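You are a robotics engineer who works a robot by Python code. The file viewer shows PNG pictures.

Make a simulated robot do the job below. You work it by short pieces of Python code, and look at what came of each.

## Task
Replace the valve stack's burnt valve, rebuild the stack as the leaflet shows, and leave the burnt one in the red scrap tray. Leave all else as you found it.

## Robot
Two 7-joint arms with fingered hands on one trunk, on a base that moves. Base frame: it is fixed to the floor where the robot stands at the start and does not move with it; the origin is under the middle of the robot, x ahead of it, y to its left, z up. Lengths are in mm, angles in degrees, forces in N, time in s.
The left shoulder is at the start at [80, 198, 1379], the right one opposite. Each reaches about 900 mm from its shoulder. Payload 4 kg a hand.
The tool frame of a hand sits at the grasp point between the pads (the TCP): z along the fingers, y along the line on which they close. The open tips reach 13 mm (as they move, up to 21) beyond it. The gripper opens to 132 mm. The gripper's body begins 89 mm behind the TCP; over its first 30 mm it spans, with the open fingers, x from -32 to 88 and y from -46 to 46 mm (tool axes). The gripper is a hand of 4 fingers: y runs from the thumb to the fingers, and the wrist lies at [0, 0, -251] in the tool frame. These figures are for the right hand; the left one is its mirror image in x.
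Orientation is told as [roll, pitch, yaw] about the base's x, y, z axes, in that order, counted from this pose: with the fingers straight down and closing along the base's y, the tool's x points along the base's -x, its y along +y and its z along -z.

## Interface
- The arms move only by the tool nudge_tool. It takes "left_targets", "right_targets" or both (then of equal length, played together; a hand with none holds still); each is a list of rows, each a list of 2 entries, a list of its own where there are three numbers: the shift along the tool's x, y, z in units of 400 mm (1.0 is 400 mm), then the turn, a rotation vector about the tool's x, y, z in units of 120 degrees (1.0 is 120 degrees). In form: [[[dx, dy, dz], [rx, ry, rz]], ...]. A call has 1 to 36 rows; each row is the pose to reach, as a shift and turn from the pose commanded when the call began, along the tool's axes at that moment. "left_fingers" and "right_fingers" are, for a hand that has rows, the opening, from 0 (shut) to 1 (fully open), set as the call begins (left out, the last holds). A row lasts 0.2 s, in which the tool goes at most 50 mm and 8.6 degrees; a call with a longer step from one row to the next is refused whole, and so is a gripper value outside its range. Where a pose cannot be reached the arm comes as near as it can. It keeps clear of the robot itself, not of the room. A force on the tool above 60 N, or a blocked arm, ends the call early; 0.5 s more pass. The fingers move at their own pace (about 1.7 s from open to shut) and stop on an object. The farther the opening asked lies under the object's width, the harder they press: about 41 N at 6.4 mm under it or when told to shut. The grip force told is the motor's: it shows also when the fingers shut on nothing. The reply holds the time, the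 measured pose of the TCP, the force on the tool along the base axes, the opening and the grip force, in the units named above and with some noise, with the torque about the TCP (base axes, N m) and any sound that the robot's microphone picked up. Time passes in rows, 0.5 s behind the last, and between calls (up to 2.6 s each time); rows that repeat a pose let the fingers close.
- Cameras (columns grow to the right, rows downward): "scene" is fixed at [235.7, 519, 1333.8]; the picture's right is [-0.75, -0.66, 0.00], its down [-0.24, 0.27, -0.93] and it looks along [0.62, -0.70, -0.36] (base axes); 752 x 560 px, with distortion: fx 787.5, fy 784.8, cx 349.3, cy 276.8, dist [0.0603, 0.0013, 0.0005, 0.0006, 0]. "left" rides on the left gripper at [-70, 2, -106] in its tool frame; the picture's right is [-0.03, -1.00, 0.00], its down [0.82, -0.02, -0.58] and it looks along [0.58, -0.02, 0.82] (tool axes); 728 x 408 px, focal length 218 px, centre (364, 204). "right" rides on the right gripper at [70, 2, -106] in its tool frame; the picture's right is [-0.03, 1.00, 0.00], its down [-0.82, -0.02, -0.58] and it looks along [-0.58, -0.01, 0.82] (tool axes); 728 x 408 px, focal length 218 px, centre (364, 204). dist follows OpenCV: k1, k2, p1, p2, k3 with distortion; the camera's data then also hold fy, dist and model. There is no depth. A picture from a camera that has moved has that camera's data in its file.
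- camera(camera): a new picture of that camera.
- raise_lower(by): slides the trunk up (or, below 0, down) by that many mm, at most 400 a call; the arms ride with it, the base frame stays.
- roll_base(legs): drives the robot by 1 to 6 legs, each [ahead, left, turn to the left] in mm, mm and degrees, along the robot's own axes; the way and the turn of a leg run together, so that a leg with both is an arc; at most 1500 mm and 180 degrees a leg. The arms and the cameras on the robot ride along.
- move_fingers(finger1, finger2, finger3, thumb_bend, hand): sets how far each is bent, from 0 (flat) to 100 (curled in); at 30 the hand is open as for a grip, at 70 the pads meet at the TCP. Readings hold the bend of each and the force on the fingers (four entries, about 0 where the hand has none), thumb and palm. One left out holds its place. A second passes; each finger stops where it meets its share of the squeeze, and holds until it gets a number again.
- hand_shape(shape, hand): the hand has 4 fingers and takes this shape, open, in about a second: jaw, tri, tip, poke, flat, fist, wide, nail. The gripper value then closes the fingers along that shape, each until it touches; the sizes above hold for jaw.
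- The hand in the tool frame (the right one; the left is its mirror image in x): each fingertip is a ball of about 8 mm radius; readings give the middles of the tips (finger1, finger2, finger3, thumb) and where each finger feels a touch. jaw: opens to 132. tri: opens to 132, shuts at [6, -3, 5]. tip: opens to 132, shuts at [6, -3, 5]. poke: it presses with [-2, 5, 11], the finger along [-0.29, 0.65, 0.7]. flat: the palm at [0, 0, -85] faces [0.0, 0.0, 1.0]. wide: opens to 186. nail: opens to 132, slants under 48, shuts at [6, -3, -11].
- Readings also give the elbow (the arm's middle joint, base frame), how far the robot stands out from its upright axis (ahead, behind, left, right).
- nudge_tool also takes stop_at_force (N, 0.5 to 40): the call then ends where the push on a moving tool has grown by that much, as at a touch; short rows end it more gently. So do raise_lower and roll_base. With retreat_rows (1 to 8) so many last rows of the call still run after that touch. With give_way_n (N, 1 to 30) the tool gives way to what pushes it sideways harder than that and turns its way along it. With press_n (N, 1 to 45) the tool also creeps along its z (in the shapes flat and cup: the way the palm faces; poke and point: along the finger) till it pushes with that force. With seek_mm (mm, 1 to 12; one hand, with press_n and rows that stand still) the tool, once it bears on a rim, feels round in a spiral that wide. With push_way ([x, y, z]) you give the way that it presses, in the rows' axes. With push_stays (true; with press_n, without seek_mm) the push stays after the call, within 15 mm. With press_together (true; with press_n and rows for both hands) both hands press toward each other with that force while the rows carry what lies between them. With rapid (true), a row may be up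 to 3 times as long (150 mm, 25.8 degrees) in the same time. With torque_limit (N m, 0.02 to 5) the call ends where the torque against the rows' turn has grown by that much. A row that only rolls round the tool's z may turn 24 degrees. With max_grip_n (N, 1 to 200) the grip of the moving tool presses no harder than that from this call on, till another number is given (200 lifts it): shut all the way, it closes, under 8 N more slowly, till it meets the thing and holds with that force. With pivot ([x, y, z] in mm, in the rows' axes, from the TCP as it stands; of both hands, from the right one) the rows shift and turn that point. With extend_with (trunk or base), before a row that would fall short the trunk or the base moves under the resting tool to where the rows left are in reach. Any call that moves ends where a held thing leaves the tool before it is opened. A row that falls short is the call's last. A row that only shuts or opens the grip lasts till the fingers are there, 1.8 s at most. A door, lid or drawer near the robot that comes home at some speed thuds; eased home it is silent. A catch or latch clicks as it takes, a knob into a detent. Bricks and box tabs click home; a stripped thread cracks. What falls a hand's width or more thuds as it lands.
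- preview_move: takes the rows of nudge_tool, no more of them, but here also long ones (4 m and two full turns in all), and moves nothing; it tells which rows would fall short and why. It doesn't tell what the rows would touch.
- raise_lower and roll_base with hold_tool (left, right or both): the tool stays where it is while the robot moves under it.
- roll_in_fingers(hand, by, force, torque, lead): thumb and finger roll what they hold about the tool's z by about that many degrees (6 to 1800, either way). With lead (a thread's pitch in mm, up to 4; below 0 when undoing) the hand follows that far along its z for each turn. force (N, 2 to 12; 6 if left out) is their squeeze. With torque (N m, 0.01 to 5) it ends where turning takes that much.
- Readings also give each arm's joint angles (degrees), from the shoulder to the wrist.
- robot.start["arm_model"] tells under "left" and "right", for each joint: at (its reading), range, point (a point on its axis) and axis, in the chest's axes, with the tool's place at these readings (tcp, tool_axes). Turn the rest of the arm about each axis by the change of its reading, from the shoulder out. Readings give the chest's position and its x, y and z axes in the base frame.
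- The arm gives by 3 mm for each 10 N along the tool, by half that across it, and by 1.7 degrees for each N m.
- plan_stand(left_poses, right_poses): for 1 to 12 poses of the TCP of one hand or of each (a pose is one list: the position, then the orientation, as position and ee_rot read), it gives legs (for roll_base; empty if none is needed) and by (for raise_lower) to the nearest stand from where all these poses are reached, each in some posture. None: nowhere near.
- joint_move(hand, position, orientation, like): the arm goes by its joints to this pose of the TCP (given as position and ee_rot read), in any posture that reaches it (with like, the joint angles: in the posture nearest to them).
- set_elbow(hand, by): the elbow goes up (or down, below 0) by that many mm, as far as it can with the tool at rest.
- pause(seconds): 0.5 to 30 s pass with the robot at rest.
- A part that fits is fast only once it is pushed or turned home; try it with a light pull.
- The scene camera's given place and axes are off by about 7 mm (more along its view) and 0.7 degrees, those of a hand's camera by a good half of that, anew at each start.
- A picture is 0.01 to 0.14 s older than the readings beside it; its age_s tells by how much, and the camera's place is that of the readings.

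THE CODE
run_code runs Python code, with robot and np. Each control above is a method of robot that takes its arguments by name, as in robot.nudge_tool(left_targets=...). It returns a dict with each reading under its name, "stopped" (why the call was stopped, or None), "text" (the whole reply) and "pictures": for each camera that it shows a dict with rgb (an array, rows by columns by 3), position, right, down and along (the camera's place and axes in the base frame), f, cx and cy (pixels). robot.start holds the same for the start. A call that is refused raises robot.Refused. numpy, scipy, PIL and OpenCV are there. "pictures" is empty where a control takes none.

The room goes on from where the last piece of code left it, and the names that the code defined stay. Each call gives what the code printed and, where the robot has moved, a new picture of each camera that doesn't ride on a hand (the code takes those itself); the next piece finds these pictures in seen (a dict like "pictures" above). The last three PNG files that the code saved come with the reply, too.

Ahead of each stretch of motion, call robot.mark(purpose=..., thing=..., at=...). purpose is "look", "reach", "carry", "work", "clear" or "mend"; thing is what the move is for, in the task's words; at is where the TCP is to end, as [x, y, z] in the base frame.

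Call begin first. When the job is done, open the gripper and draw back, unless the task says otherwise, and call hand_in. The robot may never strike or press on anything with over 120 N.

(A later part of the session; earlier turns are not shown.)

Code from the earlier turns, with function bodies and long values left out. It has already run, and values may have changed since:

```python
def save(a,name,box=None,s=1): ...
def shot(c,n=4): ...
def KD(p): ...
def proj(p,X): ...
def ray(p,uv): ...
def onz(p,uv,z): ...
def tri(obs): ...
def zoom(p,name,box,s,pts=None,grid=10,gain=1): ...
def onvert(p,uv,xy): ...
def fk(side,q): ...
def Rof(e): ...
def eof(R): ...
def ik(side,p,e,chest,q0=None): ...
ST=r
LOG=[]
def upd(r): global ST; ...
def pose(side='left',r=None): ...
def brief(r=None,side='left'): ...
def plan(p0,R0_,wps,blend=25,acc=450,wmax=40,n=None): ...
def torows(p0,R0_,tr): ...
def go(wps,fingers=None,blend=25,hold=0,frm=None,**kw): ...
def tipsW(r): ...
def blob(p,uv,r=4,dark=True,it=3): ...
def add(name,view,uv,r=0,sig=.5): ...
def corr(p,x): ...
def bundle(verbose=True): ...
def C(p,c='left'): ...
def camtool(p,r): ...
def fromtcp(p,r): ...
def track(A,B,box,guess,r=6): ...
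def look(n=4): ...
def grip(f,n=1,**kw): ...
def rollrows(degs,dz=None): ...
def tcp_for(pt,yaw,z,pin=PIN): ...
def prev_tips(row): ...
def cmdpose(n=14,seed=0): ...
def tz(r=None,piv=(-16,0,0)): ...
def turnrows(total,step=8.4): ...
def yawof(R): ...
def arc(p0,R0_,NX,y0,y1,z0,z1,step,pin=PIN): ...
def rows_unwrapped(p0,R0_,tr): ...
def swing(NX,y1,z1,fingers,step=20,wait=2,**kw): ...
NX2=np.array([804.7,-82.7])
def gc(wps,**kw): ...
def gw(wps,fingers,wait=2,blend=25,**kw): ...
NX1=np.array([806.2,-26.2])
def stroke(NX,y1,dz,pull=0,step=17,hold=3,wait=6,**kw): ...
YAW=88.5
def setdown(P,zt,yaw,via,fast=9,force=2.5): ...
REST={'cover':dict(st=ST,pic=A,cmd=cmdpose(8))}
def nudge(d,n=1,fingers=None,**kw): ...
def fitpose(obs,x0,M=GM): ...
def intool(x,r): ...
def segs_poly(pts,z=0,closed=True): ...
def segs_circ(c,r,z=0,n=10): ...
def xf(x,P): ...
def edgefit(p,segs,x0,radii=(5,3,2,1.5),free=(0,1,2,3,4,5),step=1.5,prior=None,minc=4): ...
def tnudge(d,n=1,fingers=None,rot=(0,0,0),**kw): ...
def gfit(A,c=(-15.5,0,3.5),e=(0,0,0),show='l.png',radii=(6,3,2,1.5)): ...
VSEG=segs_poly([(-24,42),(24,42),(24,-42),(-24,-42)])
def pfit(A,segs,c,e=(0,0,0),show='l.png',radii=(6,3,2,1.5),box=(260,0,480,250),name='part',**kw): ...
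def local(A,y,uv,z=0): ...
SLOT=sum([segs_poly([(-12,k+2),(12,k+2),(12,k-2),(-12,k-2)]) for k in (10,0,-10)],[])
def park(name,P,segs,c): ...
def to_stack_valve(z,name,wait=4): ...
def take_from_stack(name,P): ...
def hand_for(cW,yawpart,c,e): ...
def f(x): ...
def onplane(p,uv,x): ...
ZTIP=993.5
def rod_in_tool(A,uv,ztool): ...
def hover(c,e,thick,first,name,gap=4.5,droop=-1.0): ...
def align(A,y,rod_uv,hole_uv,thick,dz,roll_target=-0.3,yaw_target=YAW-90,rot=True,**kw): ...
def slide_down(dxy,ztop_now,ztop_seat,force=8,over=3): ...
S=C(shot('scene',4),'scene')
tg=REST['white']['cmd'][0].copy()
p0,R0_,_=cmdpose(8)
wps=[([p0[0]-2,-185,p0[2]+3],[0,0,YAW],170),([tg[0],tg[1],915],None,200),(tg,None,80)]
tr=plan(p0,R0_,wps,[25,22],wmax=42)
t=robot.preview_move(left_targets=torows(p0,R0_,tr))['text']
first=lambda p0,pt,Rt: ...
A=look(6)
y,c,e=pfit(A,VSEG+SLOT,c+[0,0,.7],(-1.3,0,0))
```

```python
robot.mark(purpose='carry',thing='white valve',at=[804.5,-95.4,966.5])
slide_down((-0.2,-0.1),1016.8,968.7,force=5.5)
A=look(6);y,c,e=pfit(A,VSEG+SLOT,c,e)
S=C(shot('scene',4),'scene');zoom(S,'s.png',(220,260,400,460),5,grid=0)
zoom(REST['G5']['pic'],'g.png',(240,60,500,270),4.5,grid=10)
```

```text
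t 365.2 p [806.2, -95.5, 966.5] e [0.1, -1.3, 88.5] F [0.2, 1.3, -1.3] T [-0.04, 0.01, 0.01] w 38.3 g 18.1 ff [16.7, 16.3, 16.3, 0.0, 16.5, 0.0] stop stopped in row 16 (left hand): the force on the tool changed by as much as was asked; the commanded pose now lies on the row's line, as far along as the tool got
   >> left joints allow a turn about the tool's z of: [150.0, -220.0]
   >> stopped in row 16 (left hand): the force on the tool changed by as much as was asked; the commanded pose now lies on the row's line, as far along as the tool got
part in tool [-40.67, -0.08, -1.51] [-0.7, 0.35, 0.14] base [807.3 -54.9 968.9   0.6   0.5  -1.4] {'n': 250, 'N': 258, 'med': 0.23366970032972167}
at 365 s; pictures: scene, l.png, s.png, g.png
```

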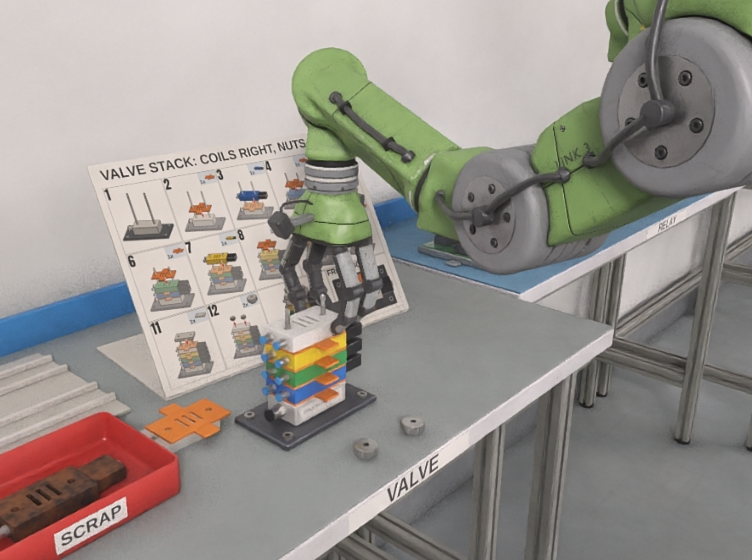

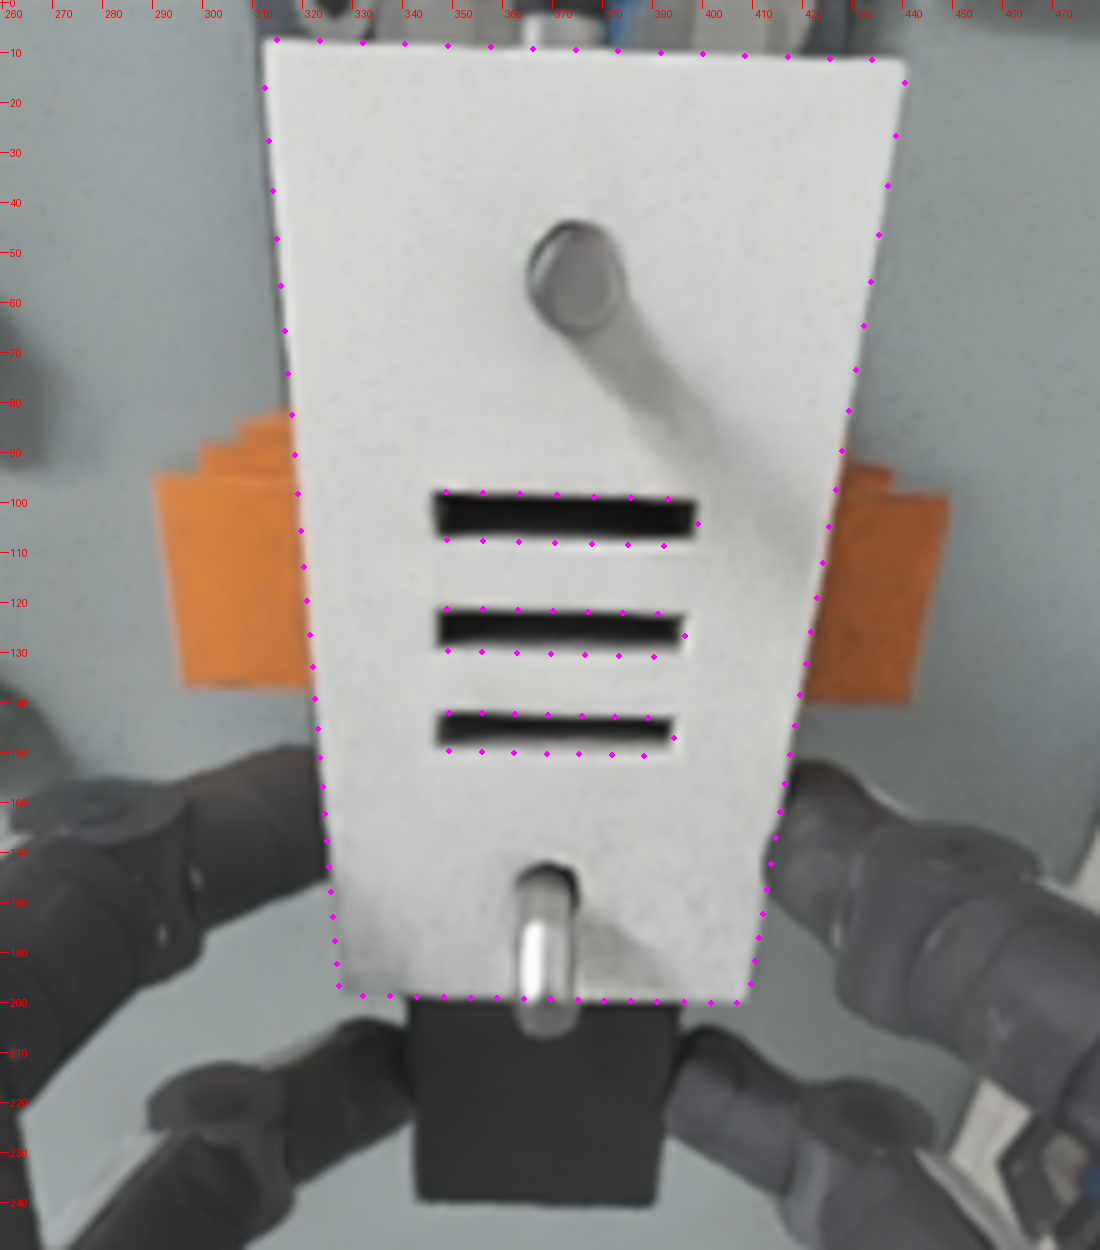

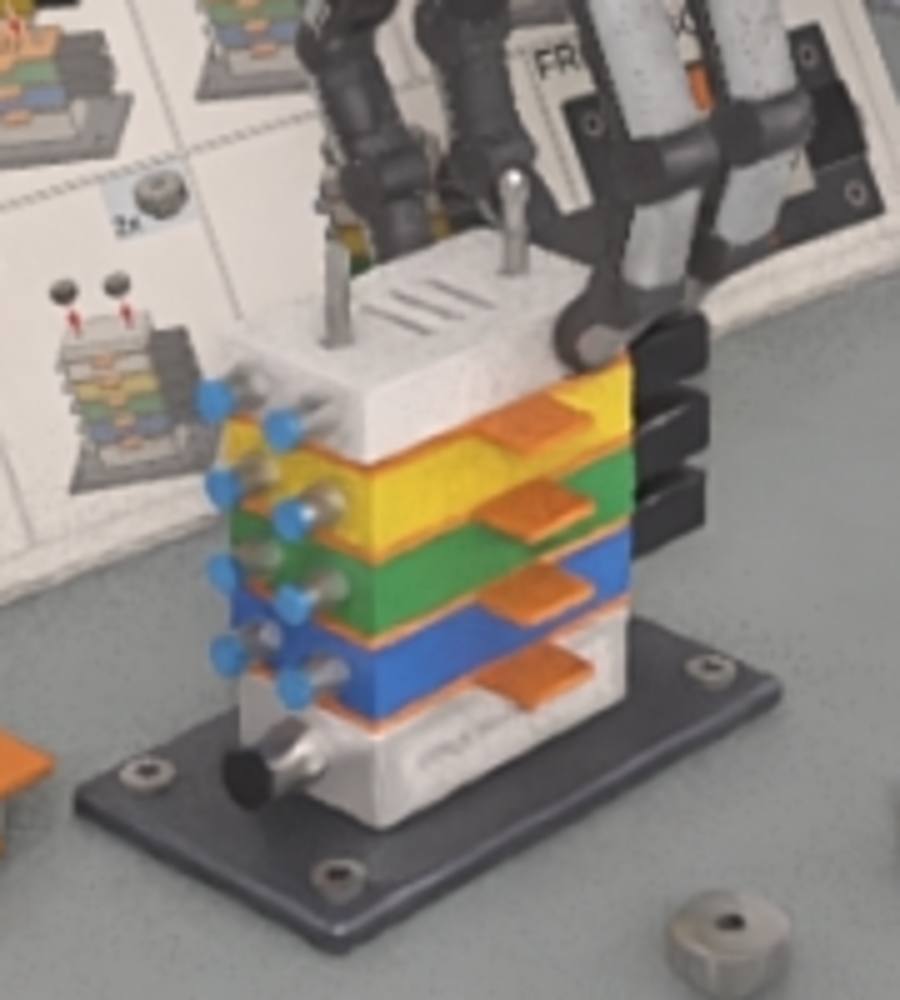

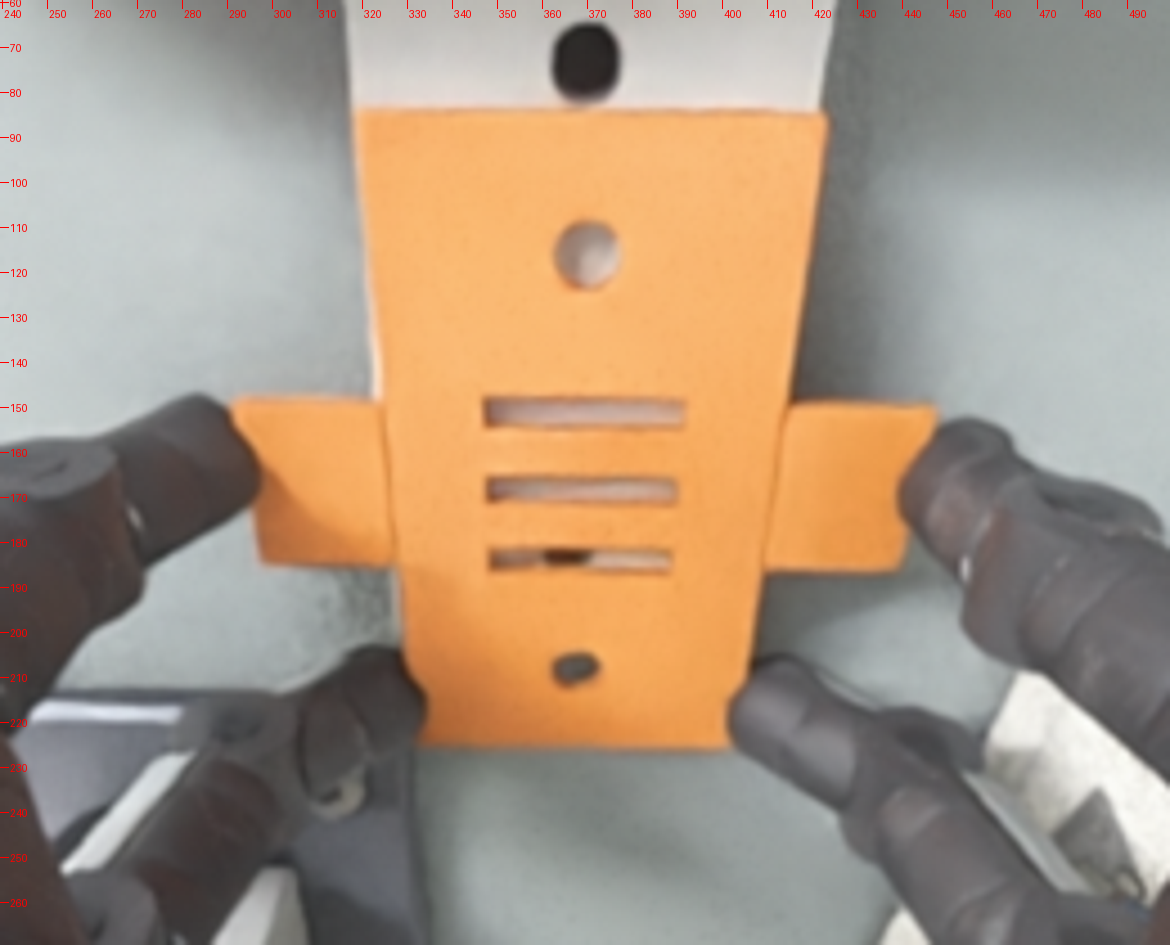

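```python
robot.mark(purpose='clear',thing='white valve',at=ST['left_position'])
tg=REST['G5']['cmd'][0].copy();tg[2]=872.0
p0,R0_,_=cmdpose(8)
wps=[([p0[0],p0[1]+4,1016],[0,0,YAW],150),([tg[0]-3,tg[1]-3,1005],None,200),([tg[0],tg[1],915],None,180),(tg,None,80)]
tr=plan(p0,R0_,wps,[18,35,15],wmax=42)
print(len(tr));print(np.array([p for p,R in tr]).round(0).tolist())
t=robot.preview_move(left_targets=torows(p0,R0_,tr))['text'];print(t.split('\n')[0])
assert 'fall short' not in t
grip(63/132,1)
robot.mark(purpose='reach',thing='top gasket',at=tg.tolist())
upd(robot.nudge_tool(left_targets=torows(p0,R0_,tr),left_fingers=95/132));brief()
A=look(6);y,c,e=gfit(A,(-15.9,0,4.2),(0,0,1.2));print(ST['left_fingertips'])
```

```text
12
[[805.0, -94.0, 976.0], [805.0, -92.0, 1002.0], [816.0, -69.0, 1014.0], [834.0, -34.0, 1011.0], [852.0, 0.0, 1009.0], [869.0, 33.0, 1000.0], [876.0, 45.0, 969.0], [877.0, 47.0, 935.0], [878.0, 47.0, 913.0], [878.0, 47.0, 897.0], [878.0, 47.0, 882.0], [878.0, 47.0, 872.0]]
every row is in reach
t 366.5 p [805.3, -94.3, 966.0] e [0.1, -1.3, 88.5] F [0.9, 0.2, 0.0] T [0.0, 0.03, -0.03] w 62.9 g 0.1 ff [0.0, 0.1, 0.0, 0.0, 0.0, 0.0] stop None
   >> left joints allow a turn about the tool's z of: [150.0, -220.0]
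[[-18.0, 40.0, 4.7], [17.8, 39.0, 5.2], [17.8, -38.6, 5.1], [-18.3, -39.4, 5.1]]
t 369.3 p [878.5, 47.8, 872.1] e [0.1, 0.0, 88.5] F [0.1, -0.7, -0.1] T [0.01, -0.02, -0.02] w 92.2 g 0.0 ff [0.1, 0.0, 0.0, 0.0, 0.0, 0.0] stop None
   >> left joints allow a turn about the tool's z of: [140.0, -210.0]
gasket in tool [-15.5   0.1   6.7] [-0.1 -0.3  0.9] base [878.8  63.3 865.4  -0.1  -0.2  -0.6] {'n': 202, 'N': 202, 'med': 0.12669772166477822}
[[-17.7, 55.1, 5.3], [17.9, 55.1, 4.5], [18.6, -55.2, 4.8], [-18.5, -55.3, 5.0]]
at 369 s; pictures: scene, l.png
```

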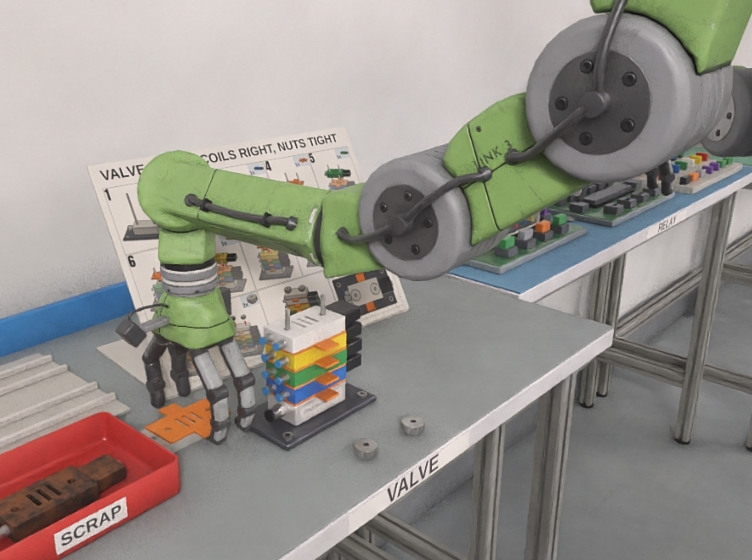

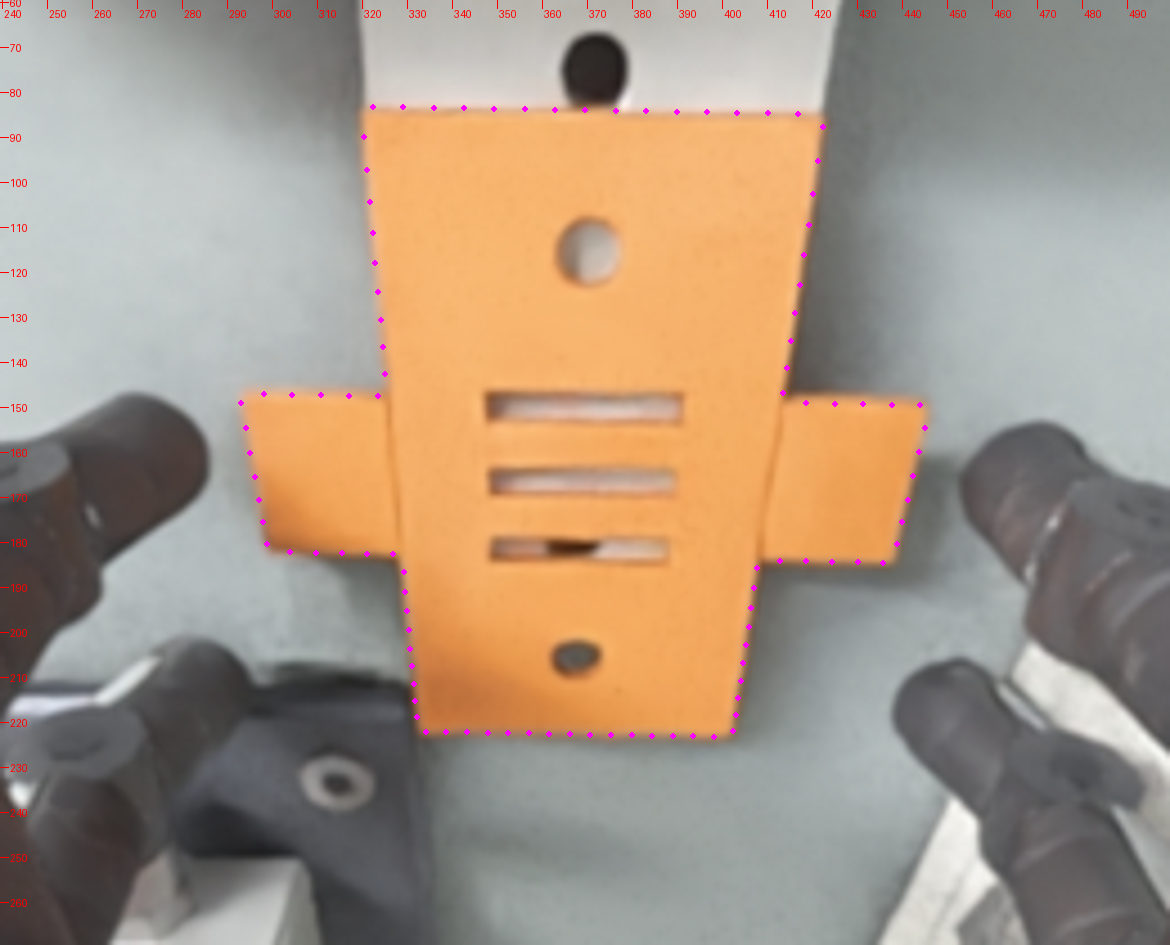

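```python
for uv in [(300,212),(329,213),(260,212)]: print(onz(A,uv,857),onz(A,uv,852))
p,R=pose();print(np.array(ST['left_fingertips'])@R.T+p)
# earlier successful gasket grips
for r in LOG:
    if 100<r['t']<230 and 55<r['left_width']<97: print(r['t'],r['left_position'],r['left_width'],r['left_finger_force'],r['left_finger forces'])
```

```text
[830.3  23.7 857. ] [828.4  19.8 852. ]
[851.   22.9 857. ] [849.9  19.1 852. ]
[801.6  23.5 857. ] [798.6  19.6 852. ]
[[823.9  66.9 866.9]
 [822.9  31.3 867.7]
 [933.2  27.8 867.2]
 [934.3  64.8 867. ]]
187.7 [804.9, -55.4, 983.7] 60.3 0.0 [0.0, 0.1, 0.0, 0.0, 0.0, 0.1]
200.5 [803.8, -72.6, 975.5] 94.8 0.0 [0.1, 0.1, 0.0, 0.1, 0.0, 0.0]
202.0 [805.4, -70.7, 974.2] 67.7 3.6 [9.2, 1.6, 1.8, 0.0, 7.6, 0.0]
203.4 [806.2, -71.5, 988.0] 69.9 3.1 [6.0, 0.1, 0.1, 0.0, 3.4, 0.0]
204.7 [807.2, -73.0, 983.3] 68.2 0.1 [0.2, 0.1, 0.0, 0.0, 0.9, 0.0]
209.6 [799.7, -65.0, 991.4] 94.6 0.0 [0.0, 0.0, 0.1, 0.0, 0.0, 0.1]
211.8 [800.4, -65.9, 995.9] 67.5 6.6 [2.2, 2.3, 2.2, 0.1, 2.5, 0.0]
212.3 [800.5, -66.0, 995.8] 65.7 14.1 [12.0, 12.6, 11.6, 0.0, 13.3, 0.0]
214.3 [799.0, -67.4, 1013.3] 65.7 13.8 [12.3, 12.8, 11.7, 0.0, 13.4, 0.1]
217.0 [879.2, 46.8, 881.2] 65.3 14.1 [12.2, 12.7, 11.6, 0.0, 13.3, 0.0]
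219.0 [879.0, 46.9, 869.4] 65.4 14.1 [12.4, 12.9, 11.7, 0.1, 13.6, 0.0]
220.5 [878.1, 47.3, 870.6] 94.8 0.1 [0.1, 0.0, 0.0, 0.1, 0.1, 0.0]
223.4 [805.6, -94.9, 966.2] 94.6 0.0 [0.0, 0.0, 0.0, 0.0, 0.0, 0.0]
at 369 s; pictures: none, as the robot has not moved
```

```python
tnudge([0.3,0.1,2.7],2,rot=(0,0,-0.5))
A=look(6);y,c,e=gfit(A,c+[0,0,-2.7],e,show=None)
if 3.0<c[2]<4.9:
    grip(0,1,max_grip_n=7)
    A=look(6);y,c,e=gfit(A,c,e)
```

```text
t 370.0 p [878.5, 47.3, 869.2] e [0.1, 0.0, 88.9] F [0.2, -0.3, 0.2] T [-0.01, -0.01, -0.01] w 92.2 g 0.0 ff [0.0, 0.0, 0.1, 0.0, 0.0, 0.1] stop None
   >> left joints allow a turn about the tool's z of: [140.0, -210.0]
[[-17.7, 55.1, 5.3], [17.9, 55.1, 4.5], [18.6, -55.2, 4.8], [-18.5, -55.3, 5.0]] None
gasket in tool [-15.1   0.1   4. ] [-0.1 -0.1  0.4] base [878.6  62.4 865.2  -0.1  -0.   -0.7] {'n': 201, 'N': 202, 'med': 0.12762520330798136}
t 371.1 p [878.1, 46.9, 868.8] e [0.0, 0.0, 88.9] F [-0.2, 0.0, -0.3] T [0.0, 0.02, 0.0] w 76.9 g 0.1 ff [0.0, 0.0, 0.0, 0.0, 0.1, 0.0] stop None
   >> left joints allow a turn about the tool's z of: [140.0, -210.0]
[[-18.2, 48.5, 4.6], [18.3, 42.0, 5.4], [18.1, -41.4, 4.7], [-18.0, -51.0, 5.6]]
gasket in tool [-15.6  -1.    3.7] [-0.   0.2 -0.9] base [879.4  62.5 865.1  -0.    0.2  -2. ] {'n': 202, 'N': 202, 'med': 0.1254473741416782}
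at 372 s; pictures: scene, l.png
```

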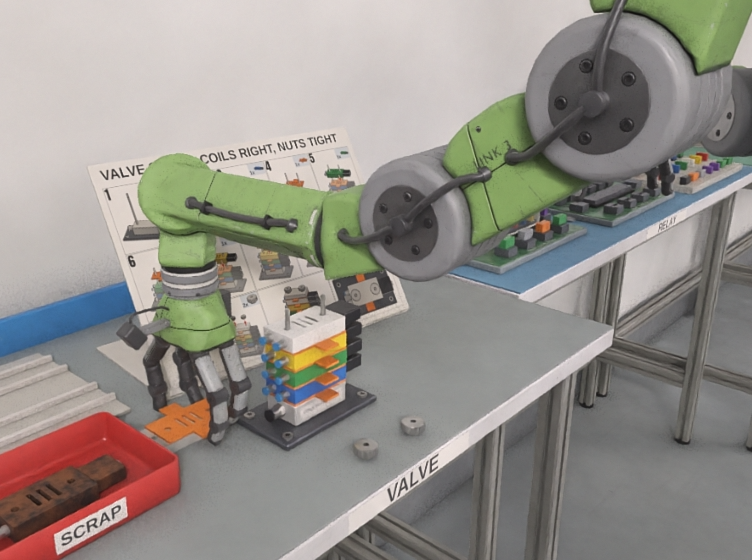

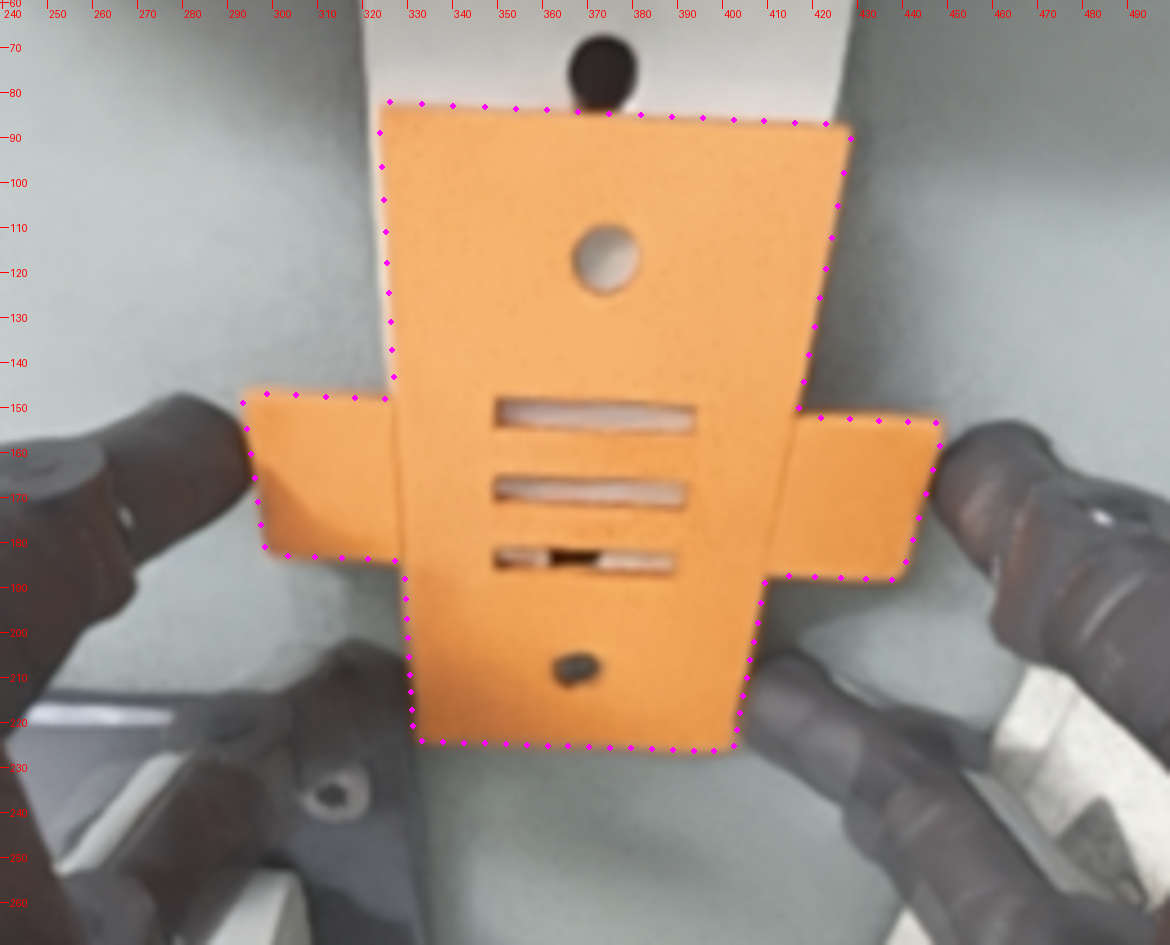

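```python
grip(0,2,max_grip_n=13)
A=look(6);y,c,e=gfit(A,c,e);print(ST['left_touch'])
```

```text
t 372.6 p [878.1, 46.9, 868.8] e [0.0, 0.0, 88.9] F [-0.8, -0.2, 0.9] T [0.0, 0.02, 0.0] w 65.5 g 12.7 ff [11.7, 11.3, 11.2, 0.0, 11.6, 0.1] stop None
   >> left joints allow a turn about the tool's z of: [140.0, -210.0]
[[-17.3, 47.4, 5.3], [18.0, 30.5, 4.5], [18.0, -29.5, 4.5], [-17.4, -46.4, 5.3]]
gasket in tool [-15.7  -0.3   3.2] [-0.3 -0.2 -0.5] base [878.7  62.6 865.6  -0.3  -0.2  -1.6] {'n': 184, 'N': 202, 'med': 0.12466755542568098}
[[-17.9, 41.5, 5.2], [18.3, 24.0, 5.2], [18.3, -24.5, 5.2], [-18.7, -41.7, 5.6]]
at 373 s; pictures: scene, l.png
```

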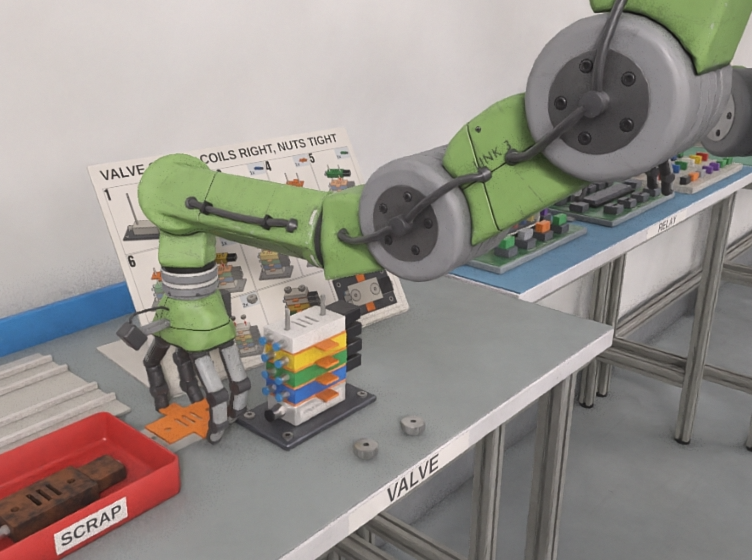

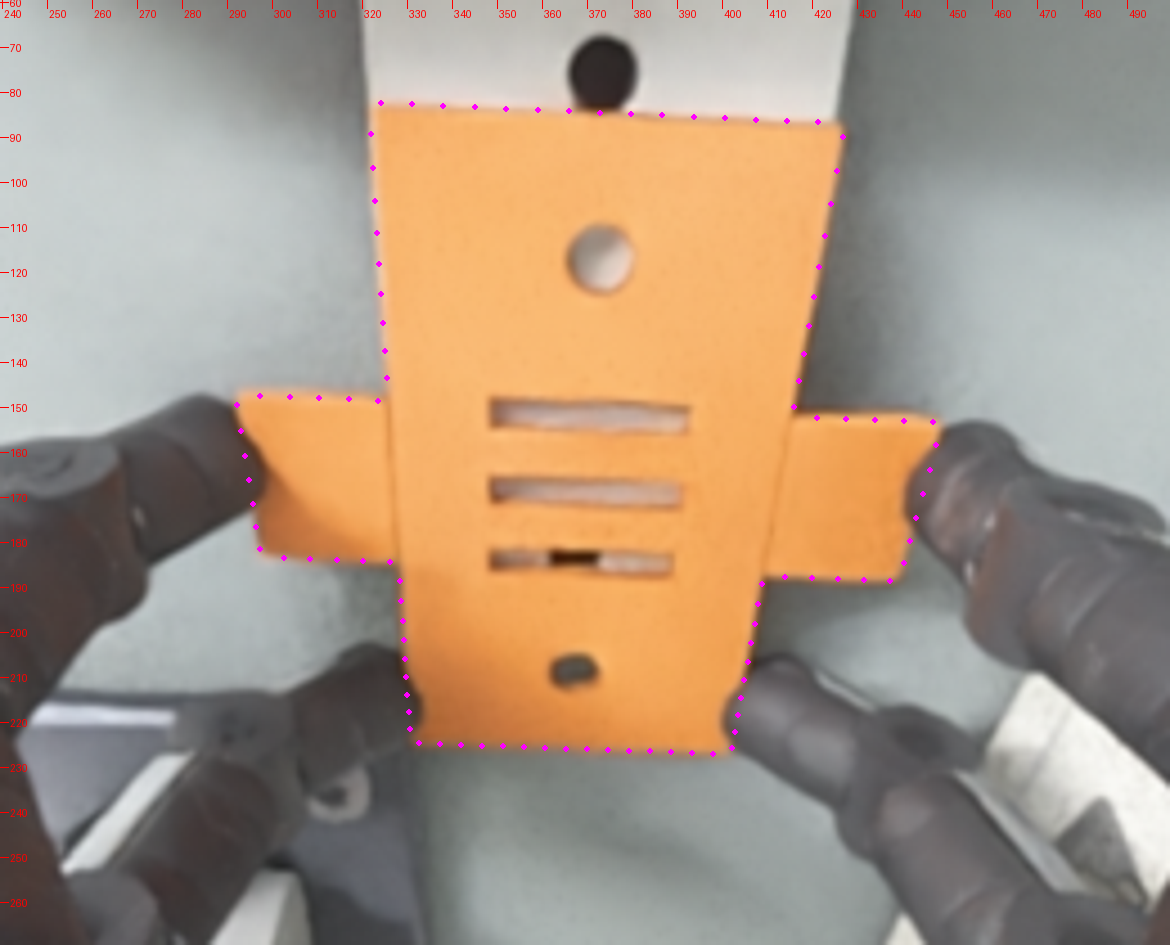

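```python
first=lambda p0,pt,Rt:[(p0+[0,0,22],None,70),([872,38,1024],Rt,190)]
hover(c+[0,0,0.2],e,2.4,first,'top gasket',gap=3.0,droop=-0.3)
A=look(8);y,c,e=gfit(A,c,e)
print(cmdpose(10)[0])
pp=[proj(A,np.array([[nx[0],nx[1],ZTIP]]))[0] for nx in (NX1,NX2)];print(pp)
zoom(A,'h.png',(352,96,392,136),18,grid=4);zoom(A,'h2.png',(346,188,386,228),18,grid=4)
```

```text
12 every row is in reach
t 375.4 p [805.4, -70.3, 1003.0] e [-0.1, -0.4, 89.0] F [-0.3, -0.7, -0.6] T [0.0, 0.0, 0.02] w 65.5 g 13.0 ff [11.7, 11.3, 11.4, 0.0, 11.5, 0.1] stop None
   >> left joints allow a turn about the tool's z of: [140.0, -230.0]
gasket in tool [-15.5  -0.4   4. ] [-1.3  0.2 -0.7] base [806.1 -54.8 999.1  -0.9   0.1  -1.7] {'n': 173, 'N': 202, 'med': 0.13536565993217078}
[ 804.8  -70.  1002.5]
[array([371.3, 113.1]), array([366.4, 203.6])]
at 375 s; pictures: scene, l.png, h.png, h2.png
```

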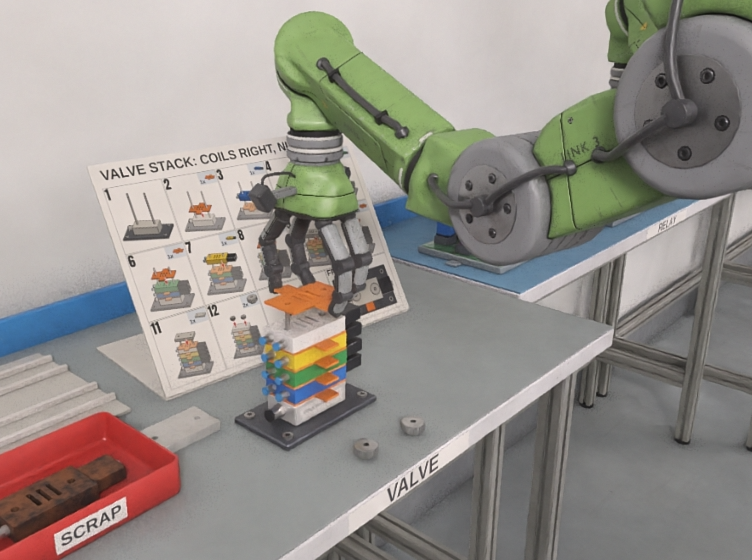

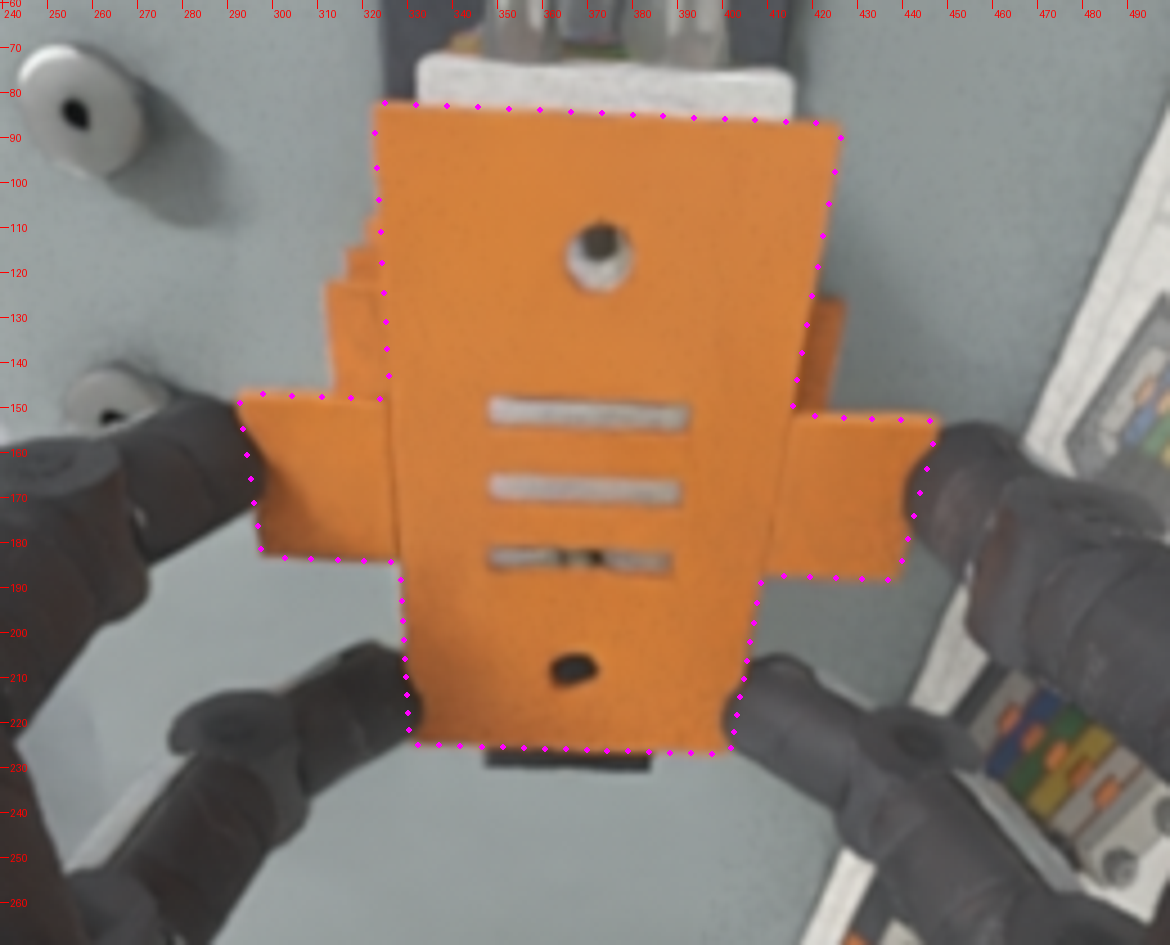

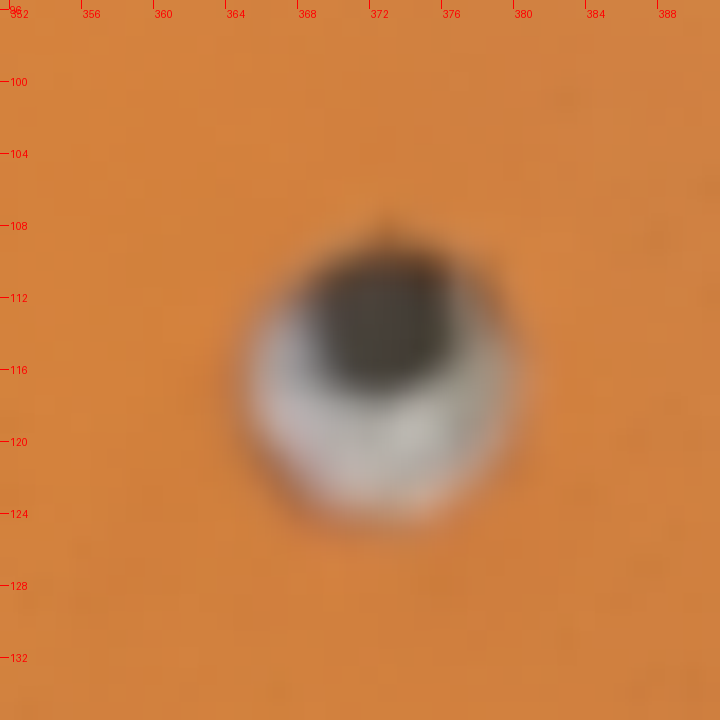

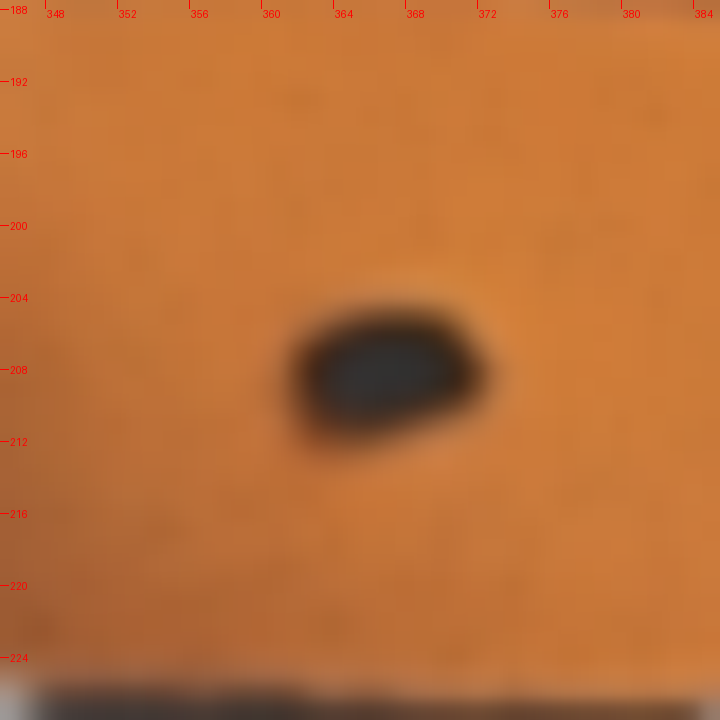

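```python
h=onz(A,(372.7,116.8),y[2]-.45);rd=onz(A,(372.8,113.4),ZTIP);print(rd-h)
robot.mark(purpose='carry',thing='top gasket',at=[805.1,-69.7,975])
slide_down((0.3,0.3),999.0,971.2,force=3,over=1)
A=look(6);y,c,e=gfit(A,c,e)
S=C(shot('scene',4),'scene');zoom(S,'s.png',(220,260,400,460),5,grid=0)
```

```text
[ 0.2  0.5 -5.2]
t 378.6 p [804.2, -70.2, 973.8] e [-0.1, -0.4, 89.1] F [0.3, 0.0, 2.2] T [-0.03, -0.01, 0.02] w 64.7 g 13.2 ff [12.1, 11.1, 11.3, 0.1, 12.1, 0.0] stop stopped in row 11 (left hand): the force on the tool changed by as much as was asked; the commanded pose now lies on the row's line, as far along as the tool got
   >> left joints allow a turn about the tool's z of: [140.0, -230.0]
   >> stopped in row 11 (left hand): the force on the tool changed by as much as was asked; the commanded pose now lies on the row's line, as far along as the tool got
gasket in tool [-15.6  -0.5   3.6] [-0.4  0.1 -0.5] base [805.  -54.6 970.3   0.    0.   -1.4] {'n': 179, 'N': 202, 'med': 0.13246804922238875}
at 379 s; pictures: scene, l.png, s.png
```

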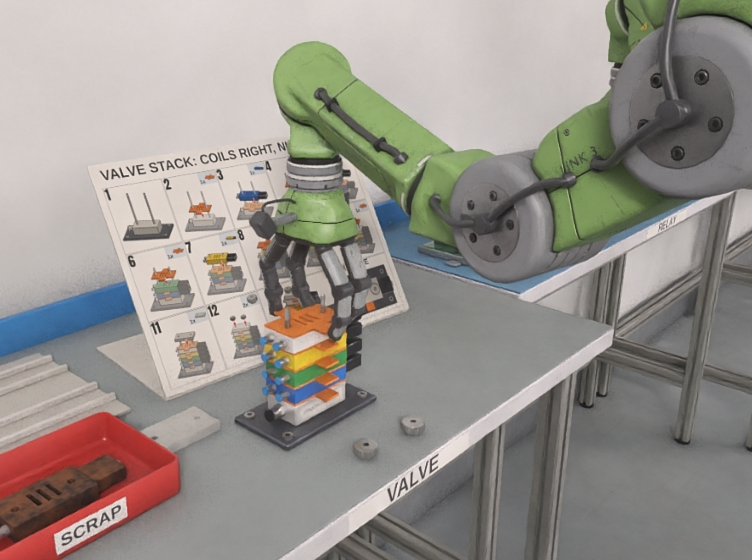

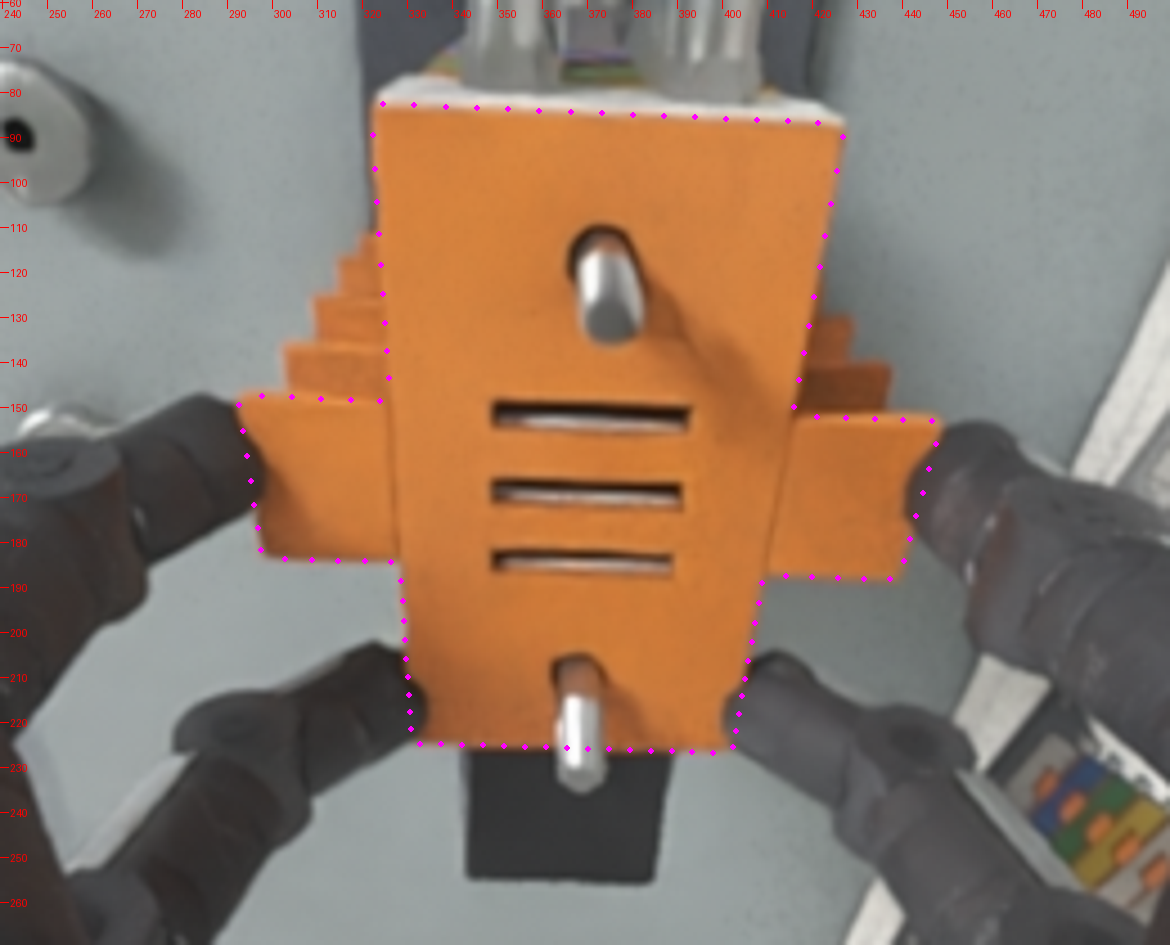

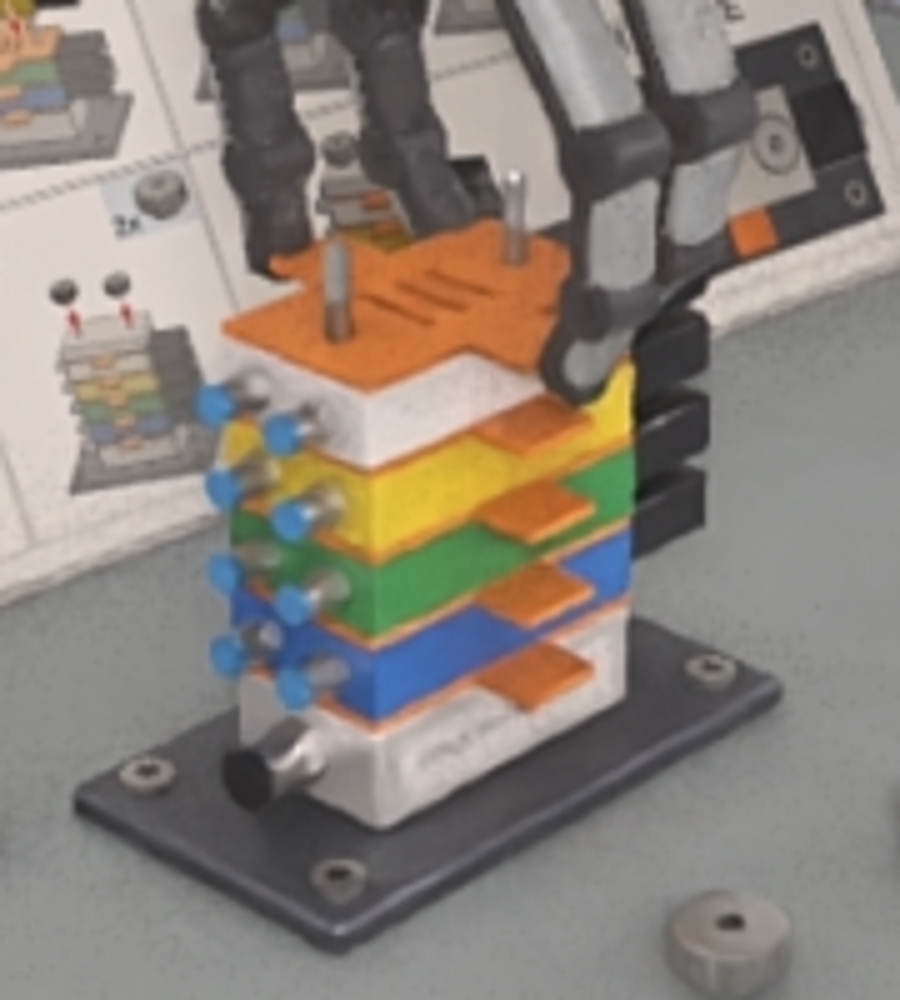

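```python
robot.mark(purpose='clear',thing='top gasket',at=ST['left_position'])
grip(95/132,1)
tg=tcp_for((877.0,79.8),YAW,867.5,np.array([-14,0,0.]))
p0,R0_,_=cmdpose(8)
wps=[([p0[0],p0[1]+4,1017],[0,0,YAW],150),([tg[0]-3,tg[1]-3,1007],None,200),([tg[0],tg[1],912],None,180),(tg,None,80)]
tr=plan(p0,R0_,wps,[18,35,15],wmax=42)
print(len(tr));print(np.array([p for p,R in tr]).round(0).tolist())
t=robot.preview_move(left_targets=torows(p0,R0_,tr))['text'];print(t.split('\n')[0])
assert 'fall short' not in t
robot.mark(purpose='reach',thing='end plate',at=tg.tolist())
tr=[(p0+[0,0,5],R0_)]+tr
print(ST['left_width'])
upd(robot.nudge_tool(left_targets=torows(p0,R0_,tr[1:3])+[],left_fingers=95/132)) if False else None
```

```text
t 380.1 p [803.7, -70.2, 973.9] e [-0.1, -0.4, 89.0] F [-0.6, 0.0, 0.4] T [-0.02, 0.02, 0.02] w 95.8 g 0.1 ff [0.1, 0.0, 0.1, 0.1, 0.0, 0.0] stop None
   >> left joints allow a turn about the tool's z of: [140.0, -230.0]
[[-18.6, 57.3, 5.0], [17.9, 55.0, 5.1], [18.1, -56.0, 5.0], [-17.9, -55.7, 4.6]]
12
[[805.0, -69.0, 984.0], [806.0, -65.0, 1009.0], [820.0, -37.0, 1015.0], [838.0, -3.0, 1012.0], [856.0, 30.0, 1010.0], [872.0, 59.0, 994.0], [875.0, 64.0, 960.0], [876.0, 65.0, 927.0], [877.0, 66.0, 908.0], [877.0, 66.0, 892.0], [877.0, 66.0, 877.0], [877.0, 66.0, 868.0]]
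every row is in reach
95.8
at 380 s; pictures: scene
```

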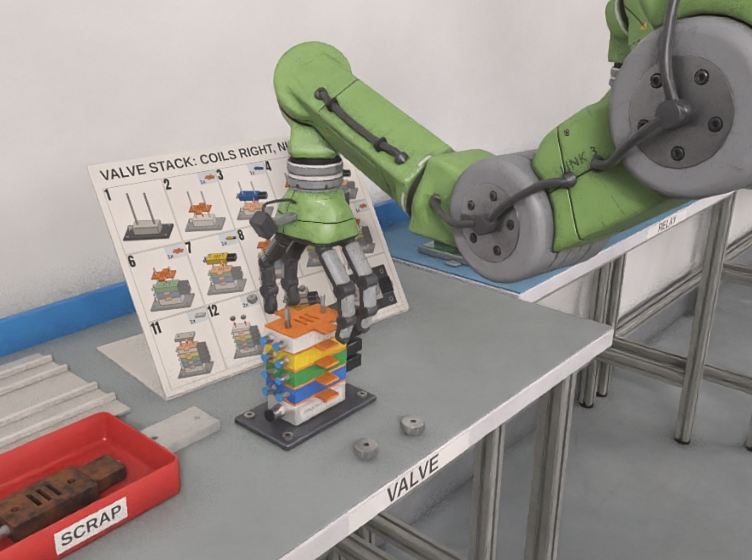

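```python
print(onz(S,(166,398),852),onz(S,(409,309),852))
print(onz(S,(218,421),864),onz(S,(170,441),864),onz(S,(192,406),864))
```

```text
[953.9  38.  852. ] [ 898.1 -375.4  852. ]
[850.1  42.7 864. ] [857.4 102.7 864. ] [898.3  41.3 864. ]
at 380 s; pictures: none, as the robot has not moved
```

```python
tr=tr[1:]
upd(robot.nudge_tool(left_targets=torows(p0,R0_,tr)));brief()
A=look(6);y,c,e=pfit(A,VSEG,(-14,0,3),(0,0,0),box=(240,40,500,270));print(ST['left_fingertips'])
print([(a.round(1).tolist(),b.round(1).tolist()) for a,b in VSEG])
```

```text
t 382.9 p [875.1, 67.3, 864.9] e [0.2, -0.1, 88.5] F [0.8, 0.3, 0.3] T [0.01, 0.0, -0.01] w 96.1 g 0.1 ff [0.0, 0.0, 0.0, 0.0, 0.1, 0.0] stop None
   >> left joints allow a turn about the tool's z of: [130.0, -210.0]
part in tool [-13.39, -2.37, 3.94] [0.49, -0.52, -0.25] base [877.8  80.6 861.    0.6  -0.3  -1.7] {'n': 168, 'N': 168, 'med': 0.12034184220952715}
[[-18.0, 56.2, 4.8], [17.9, 55.0, 5.1], [18.1, -56.0, 5.0], [-17.9, -55.7, 4.6]]
[([-24, 42, 0], [24, 42, 0]), ([24, 42, 0], [24, -42, 0]), ([24, -42, 0], [-24, -42, 0]), ([-24, -42, 0], [-24, 42, 0])]
at 383 s; pictures: scene, l.png
```

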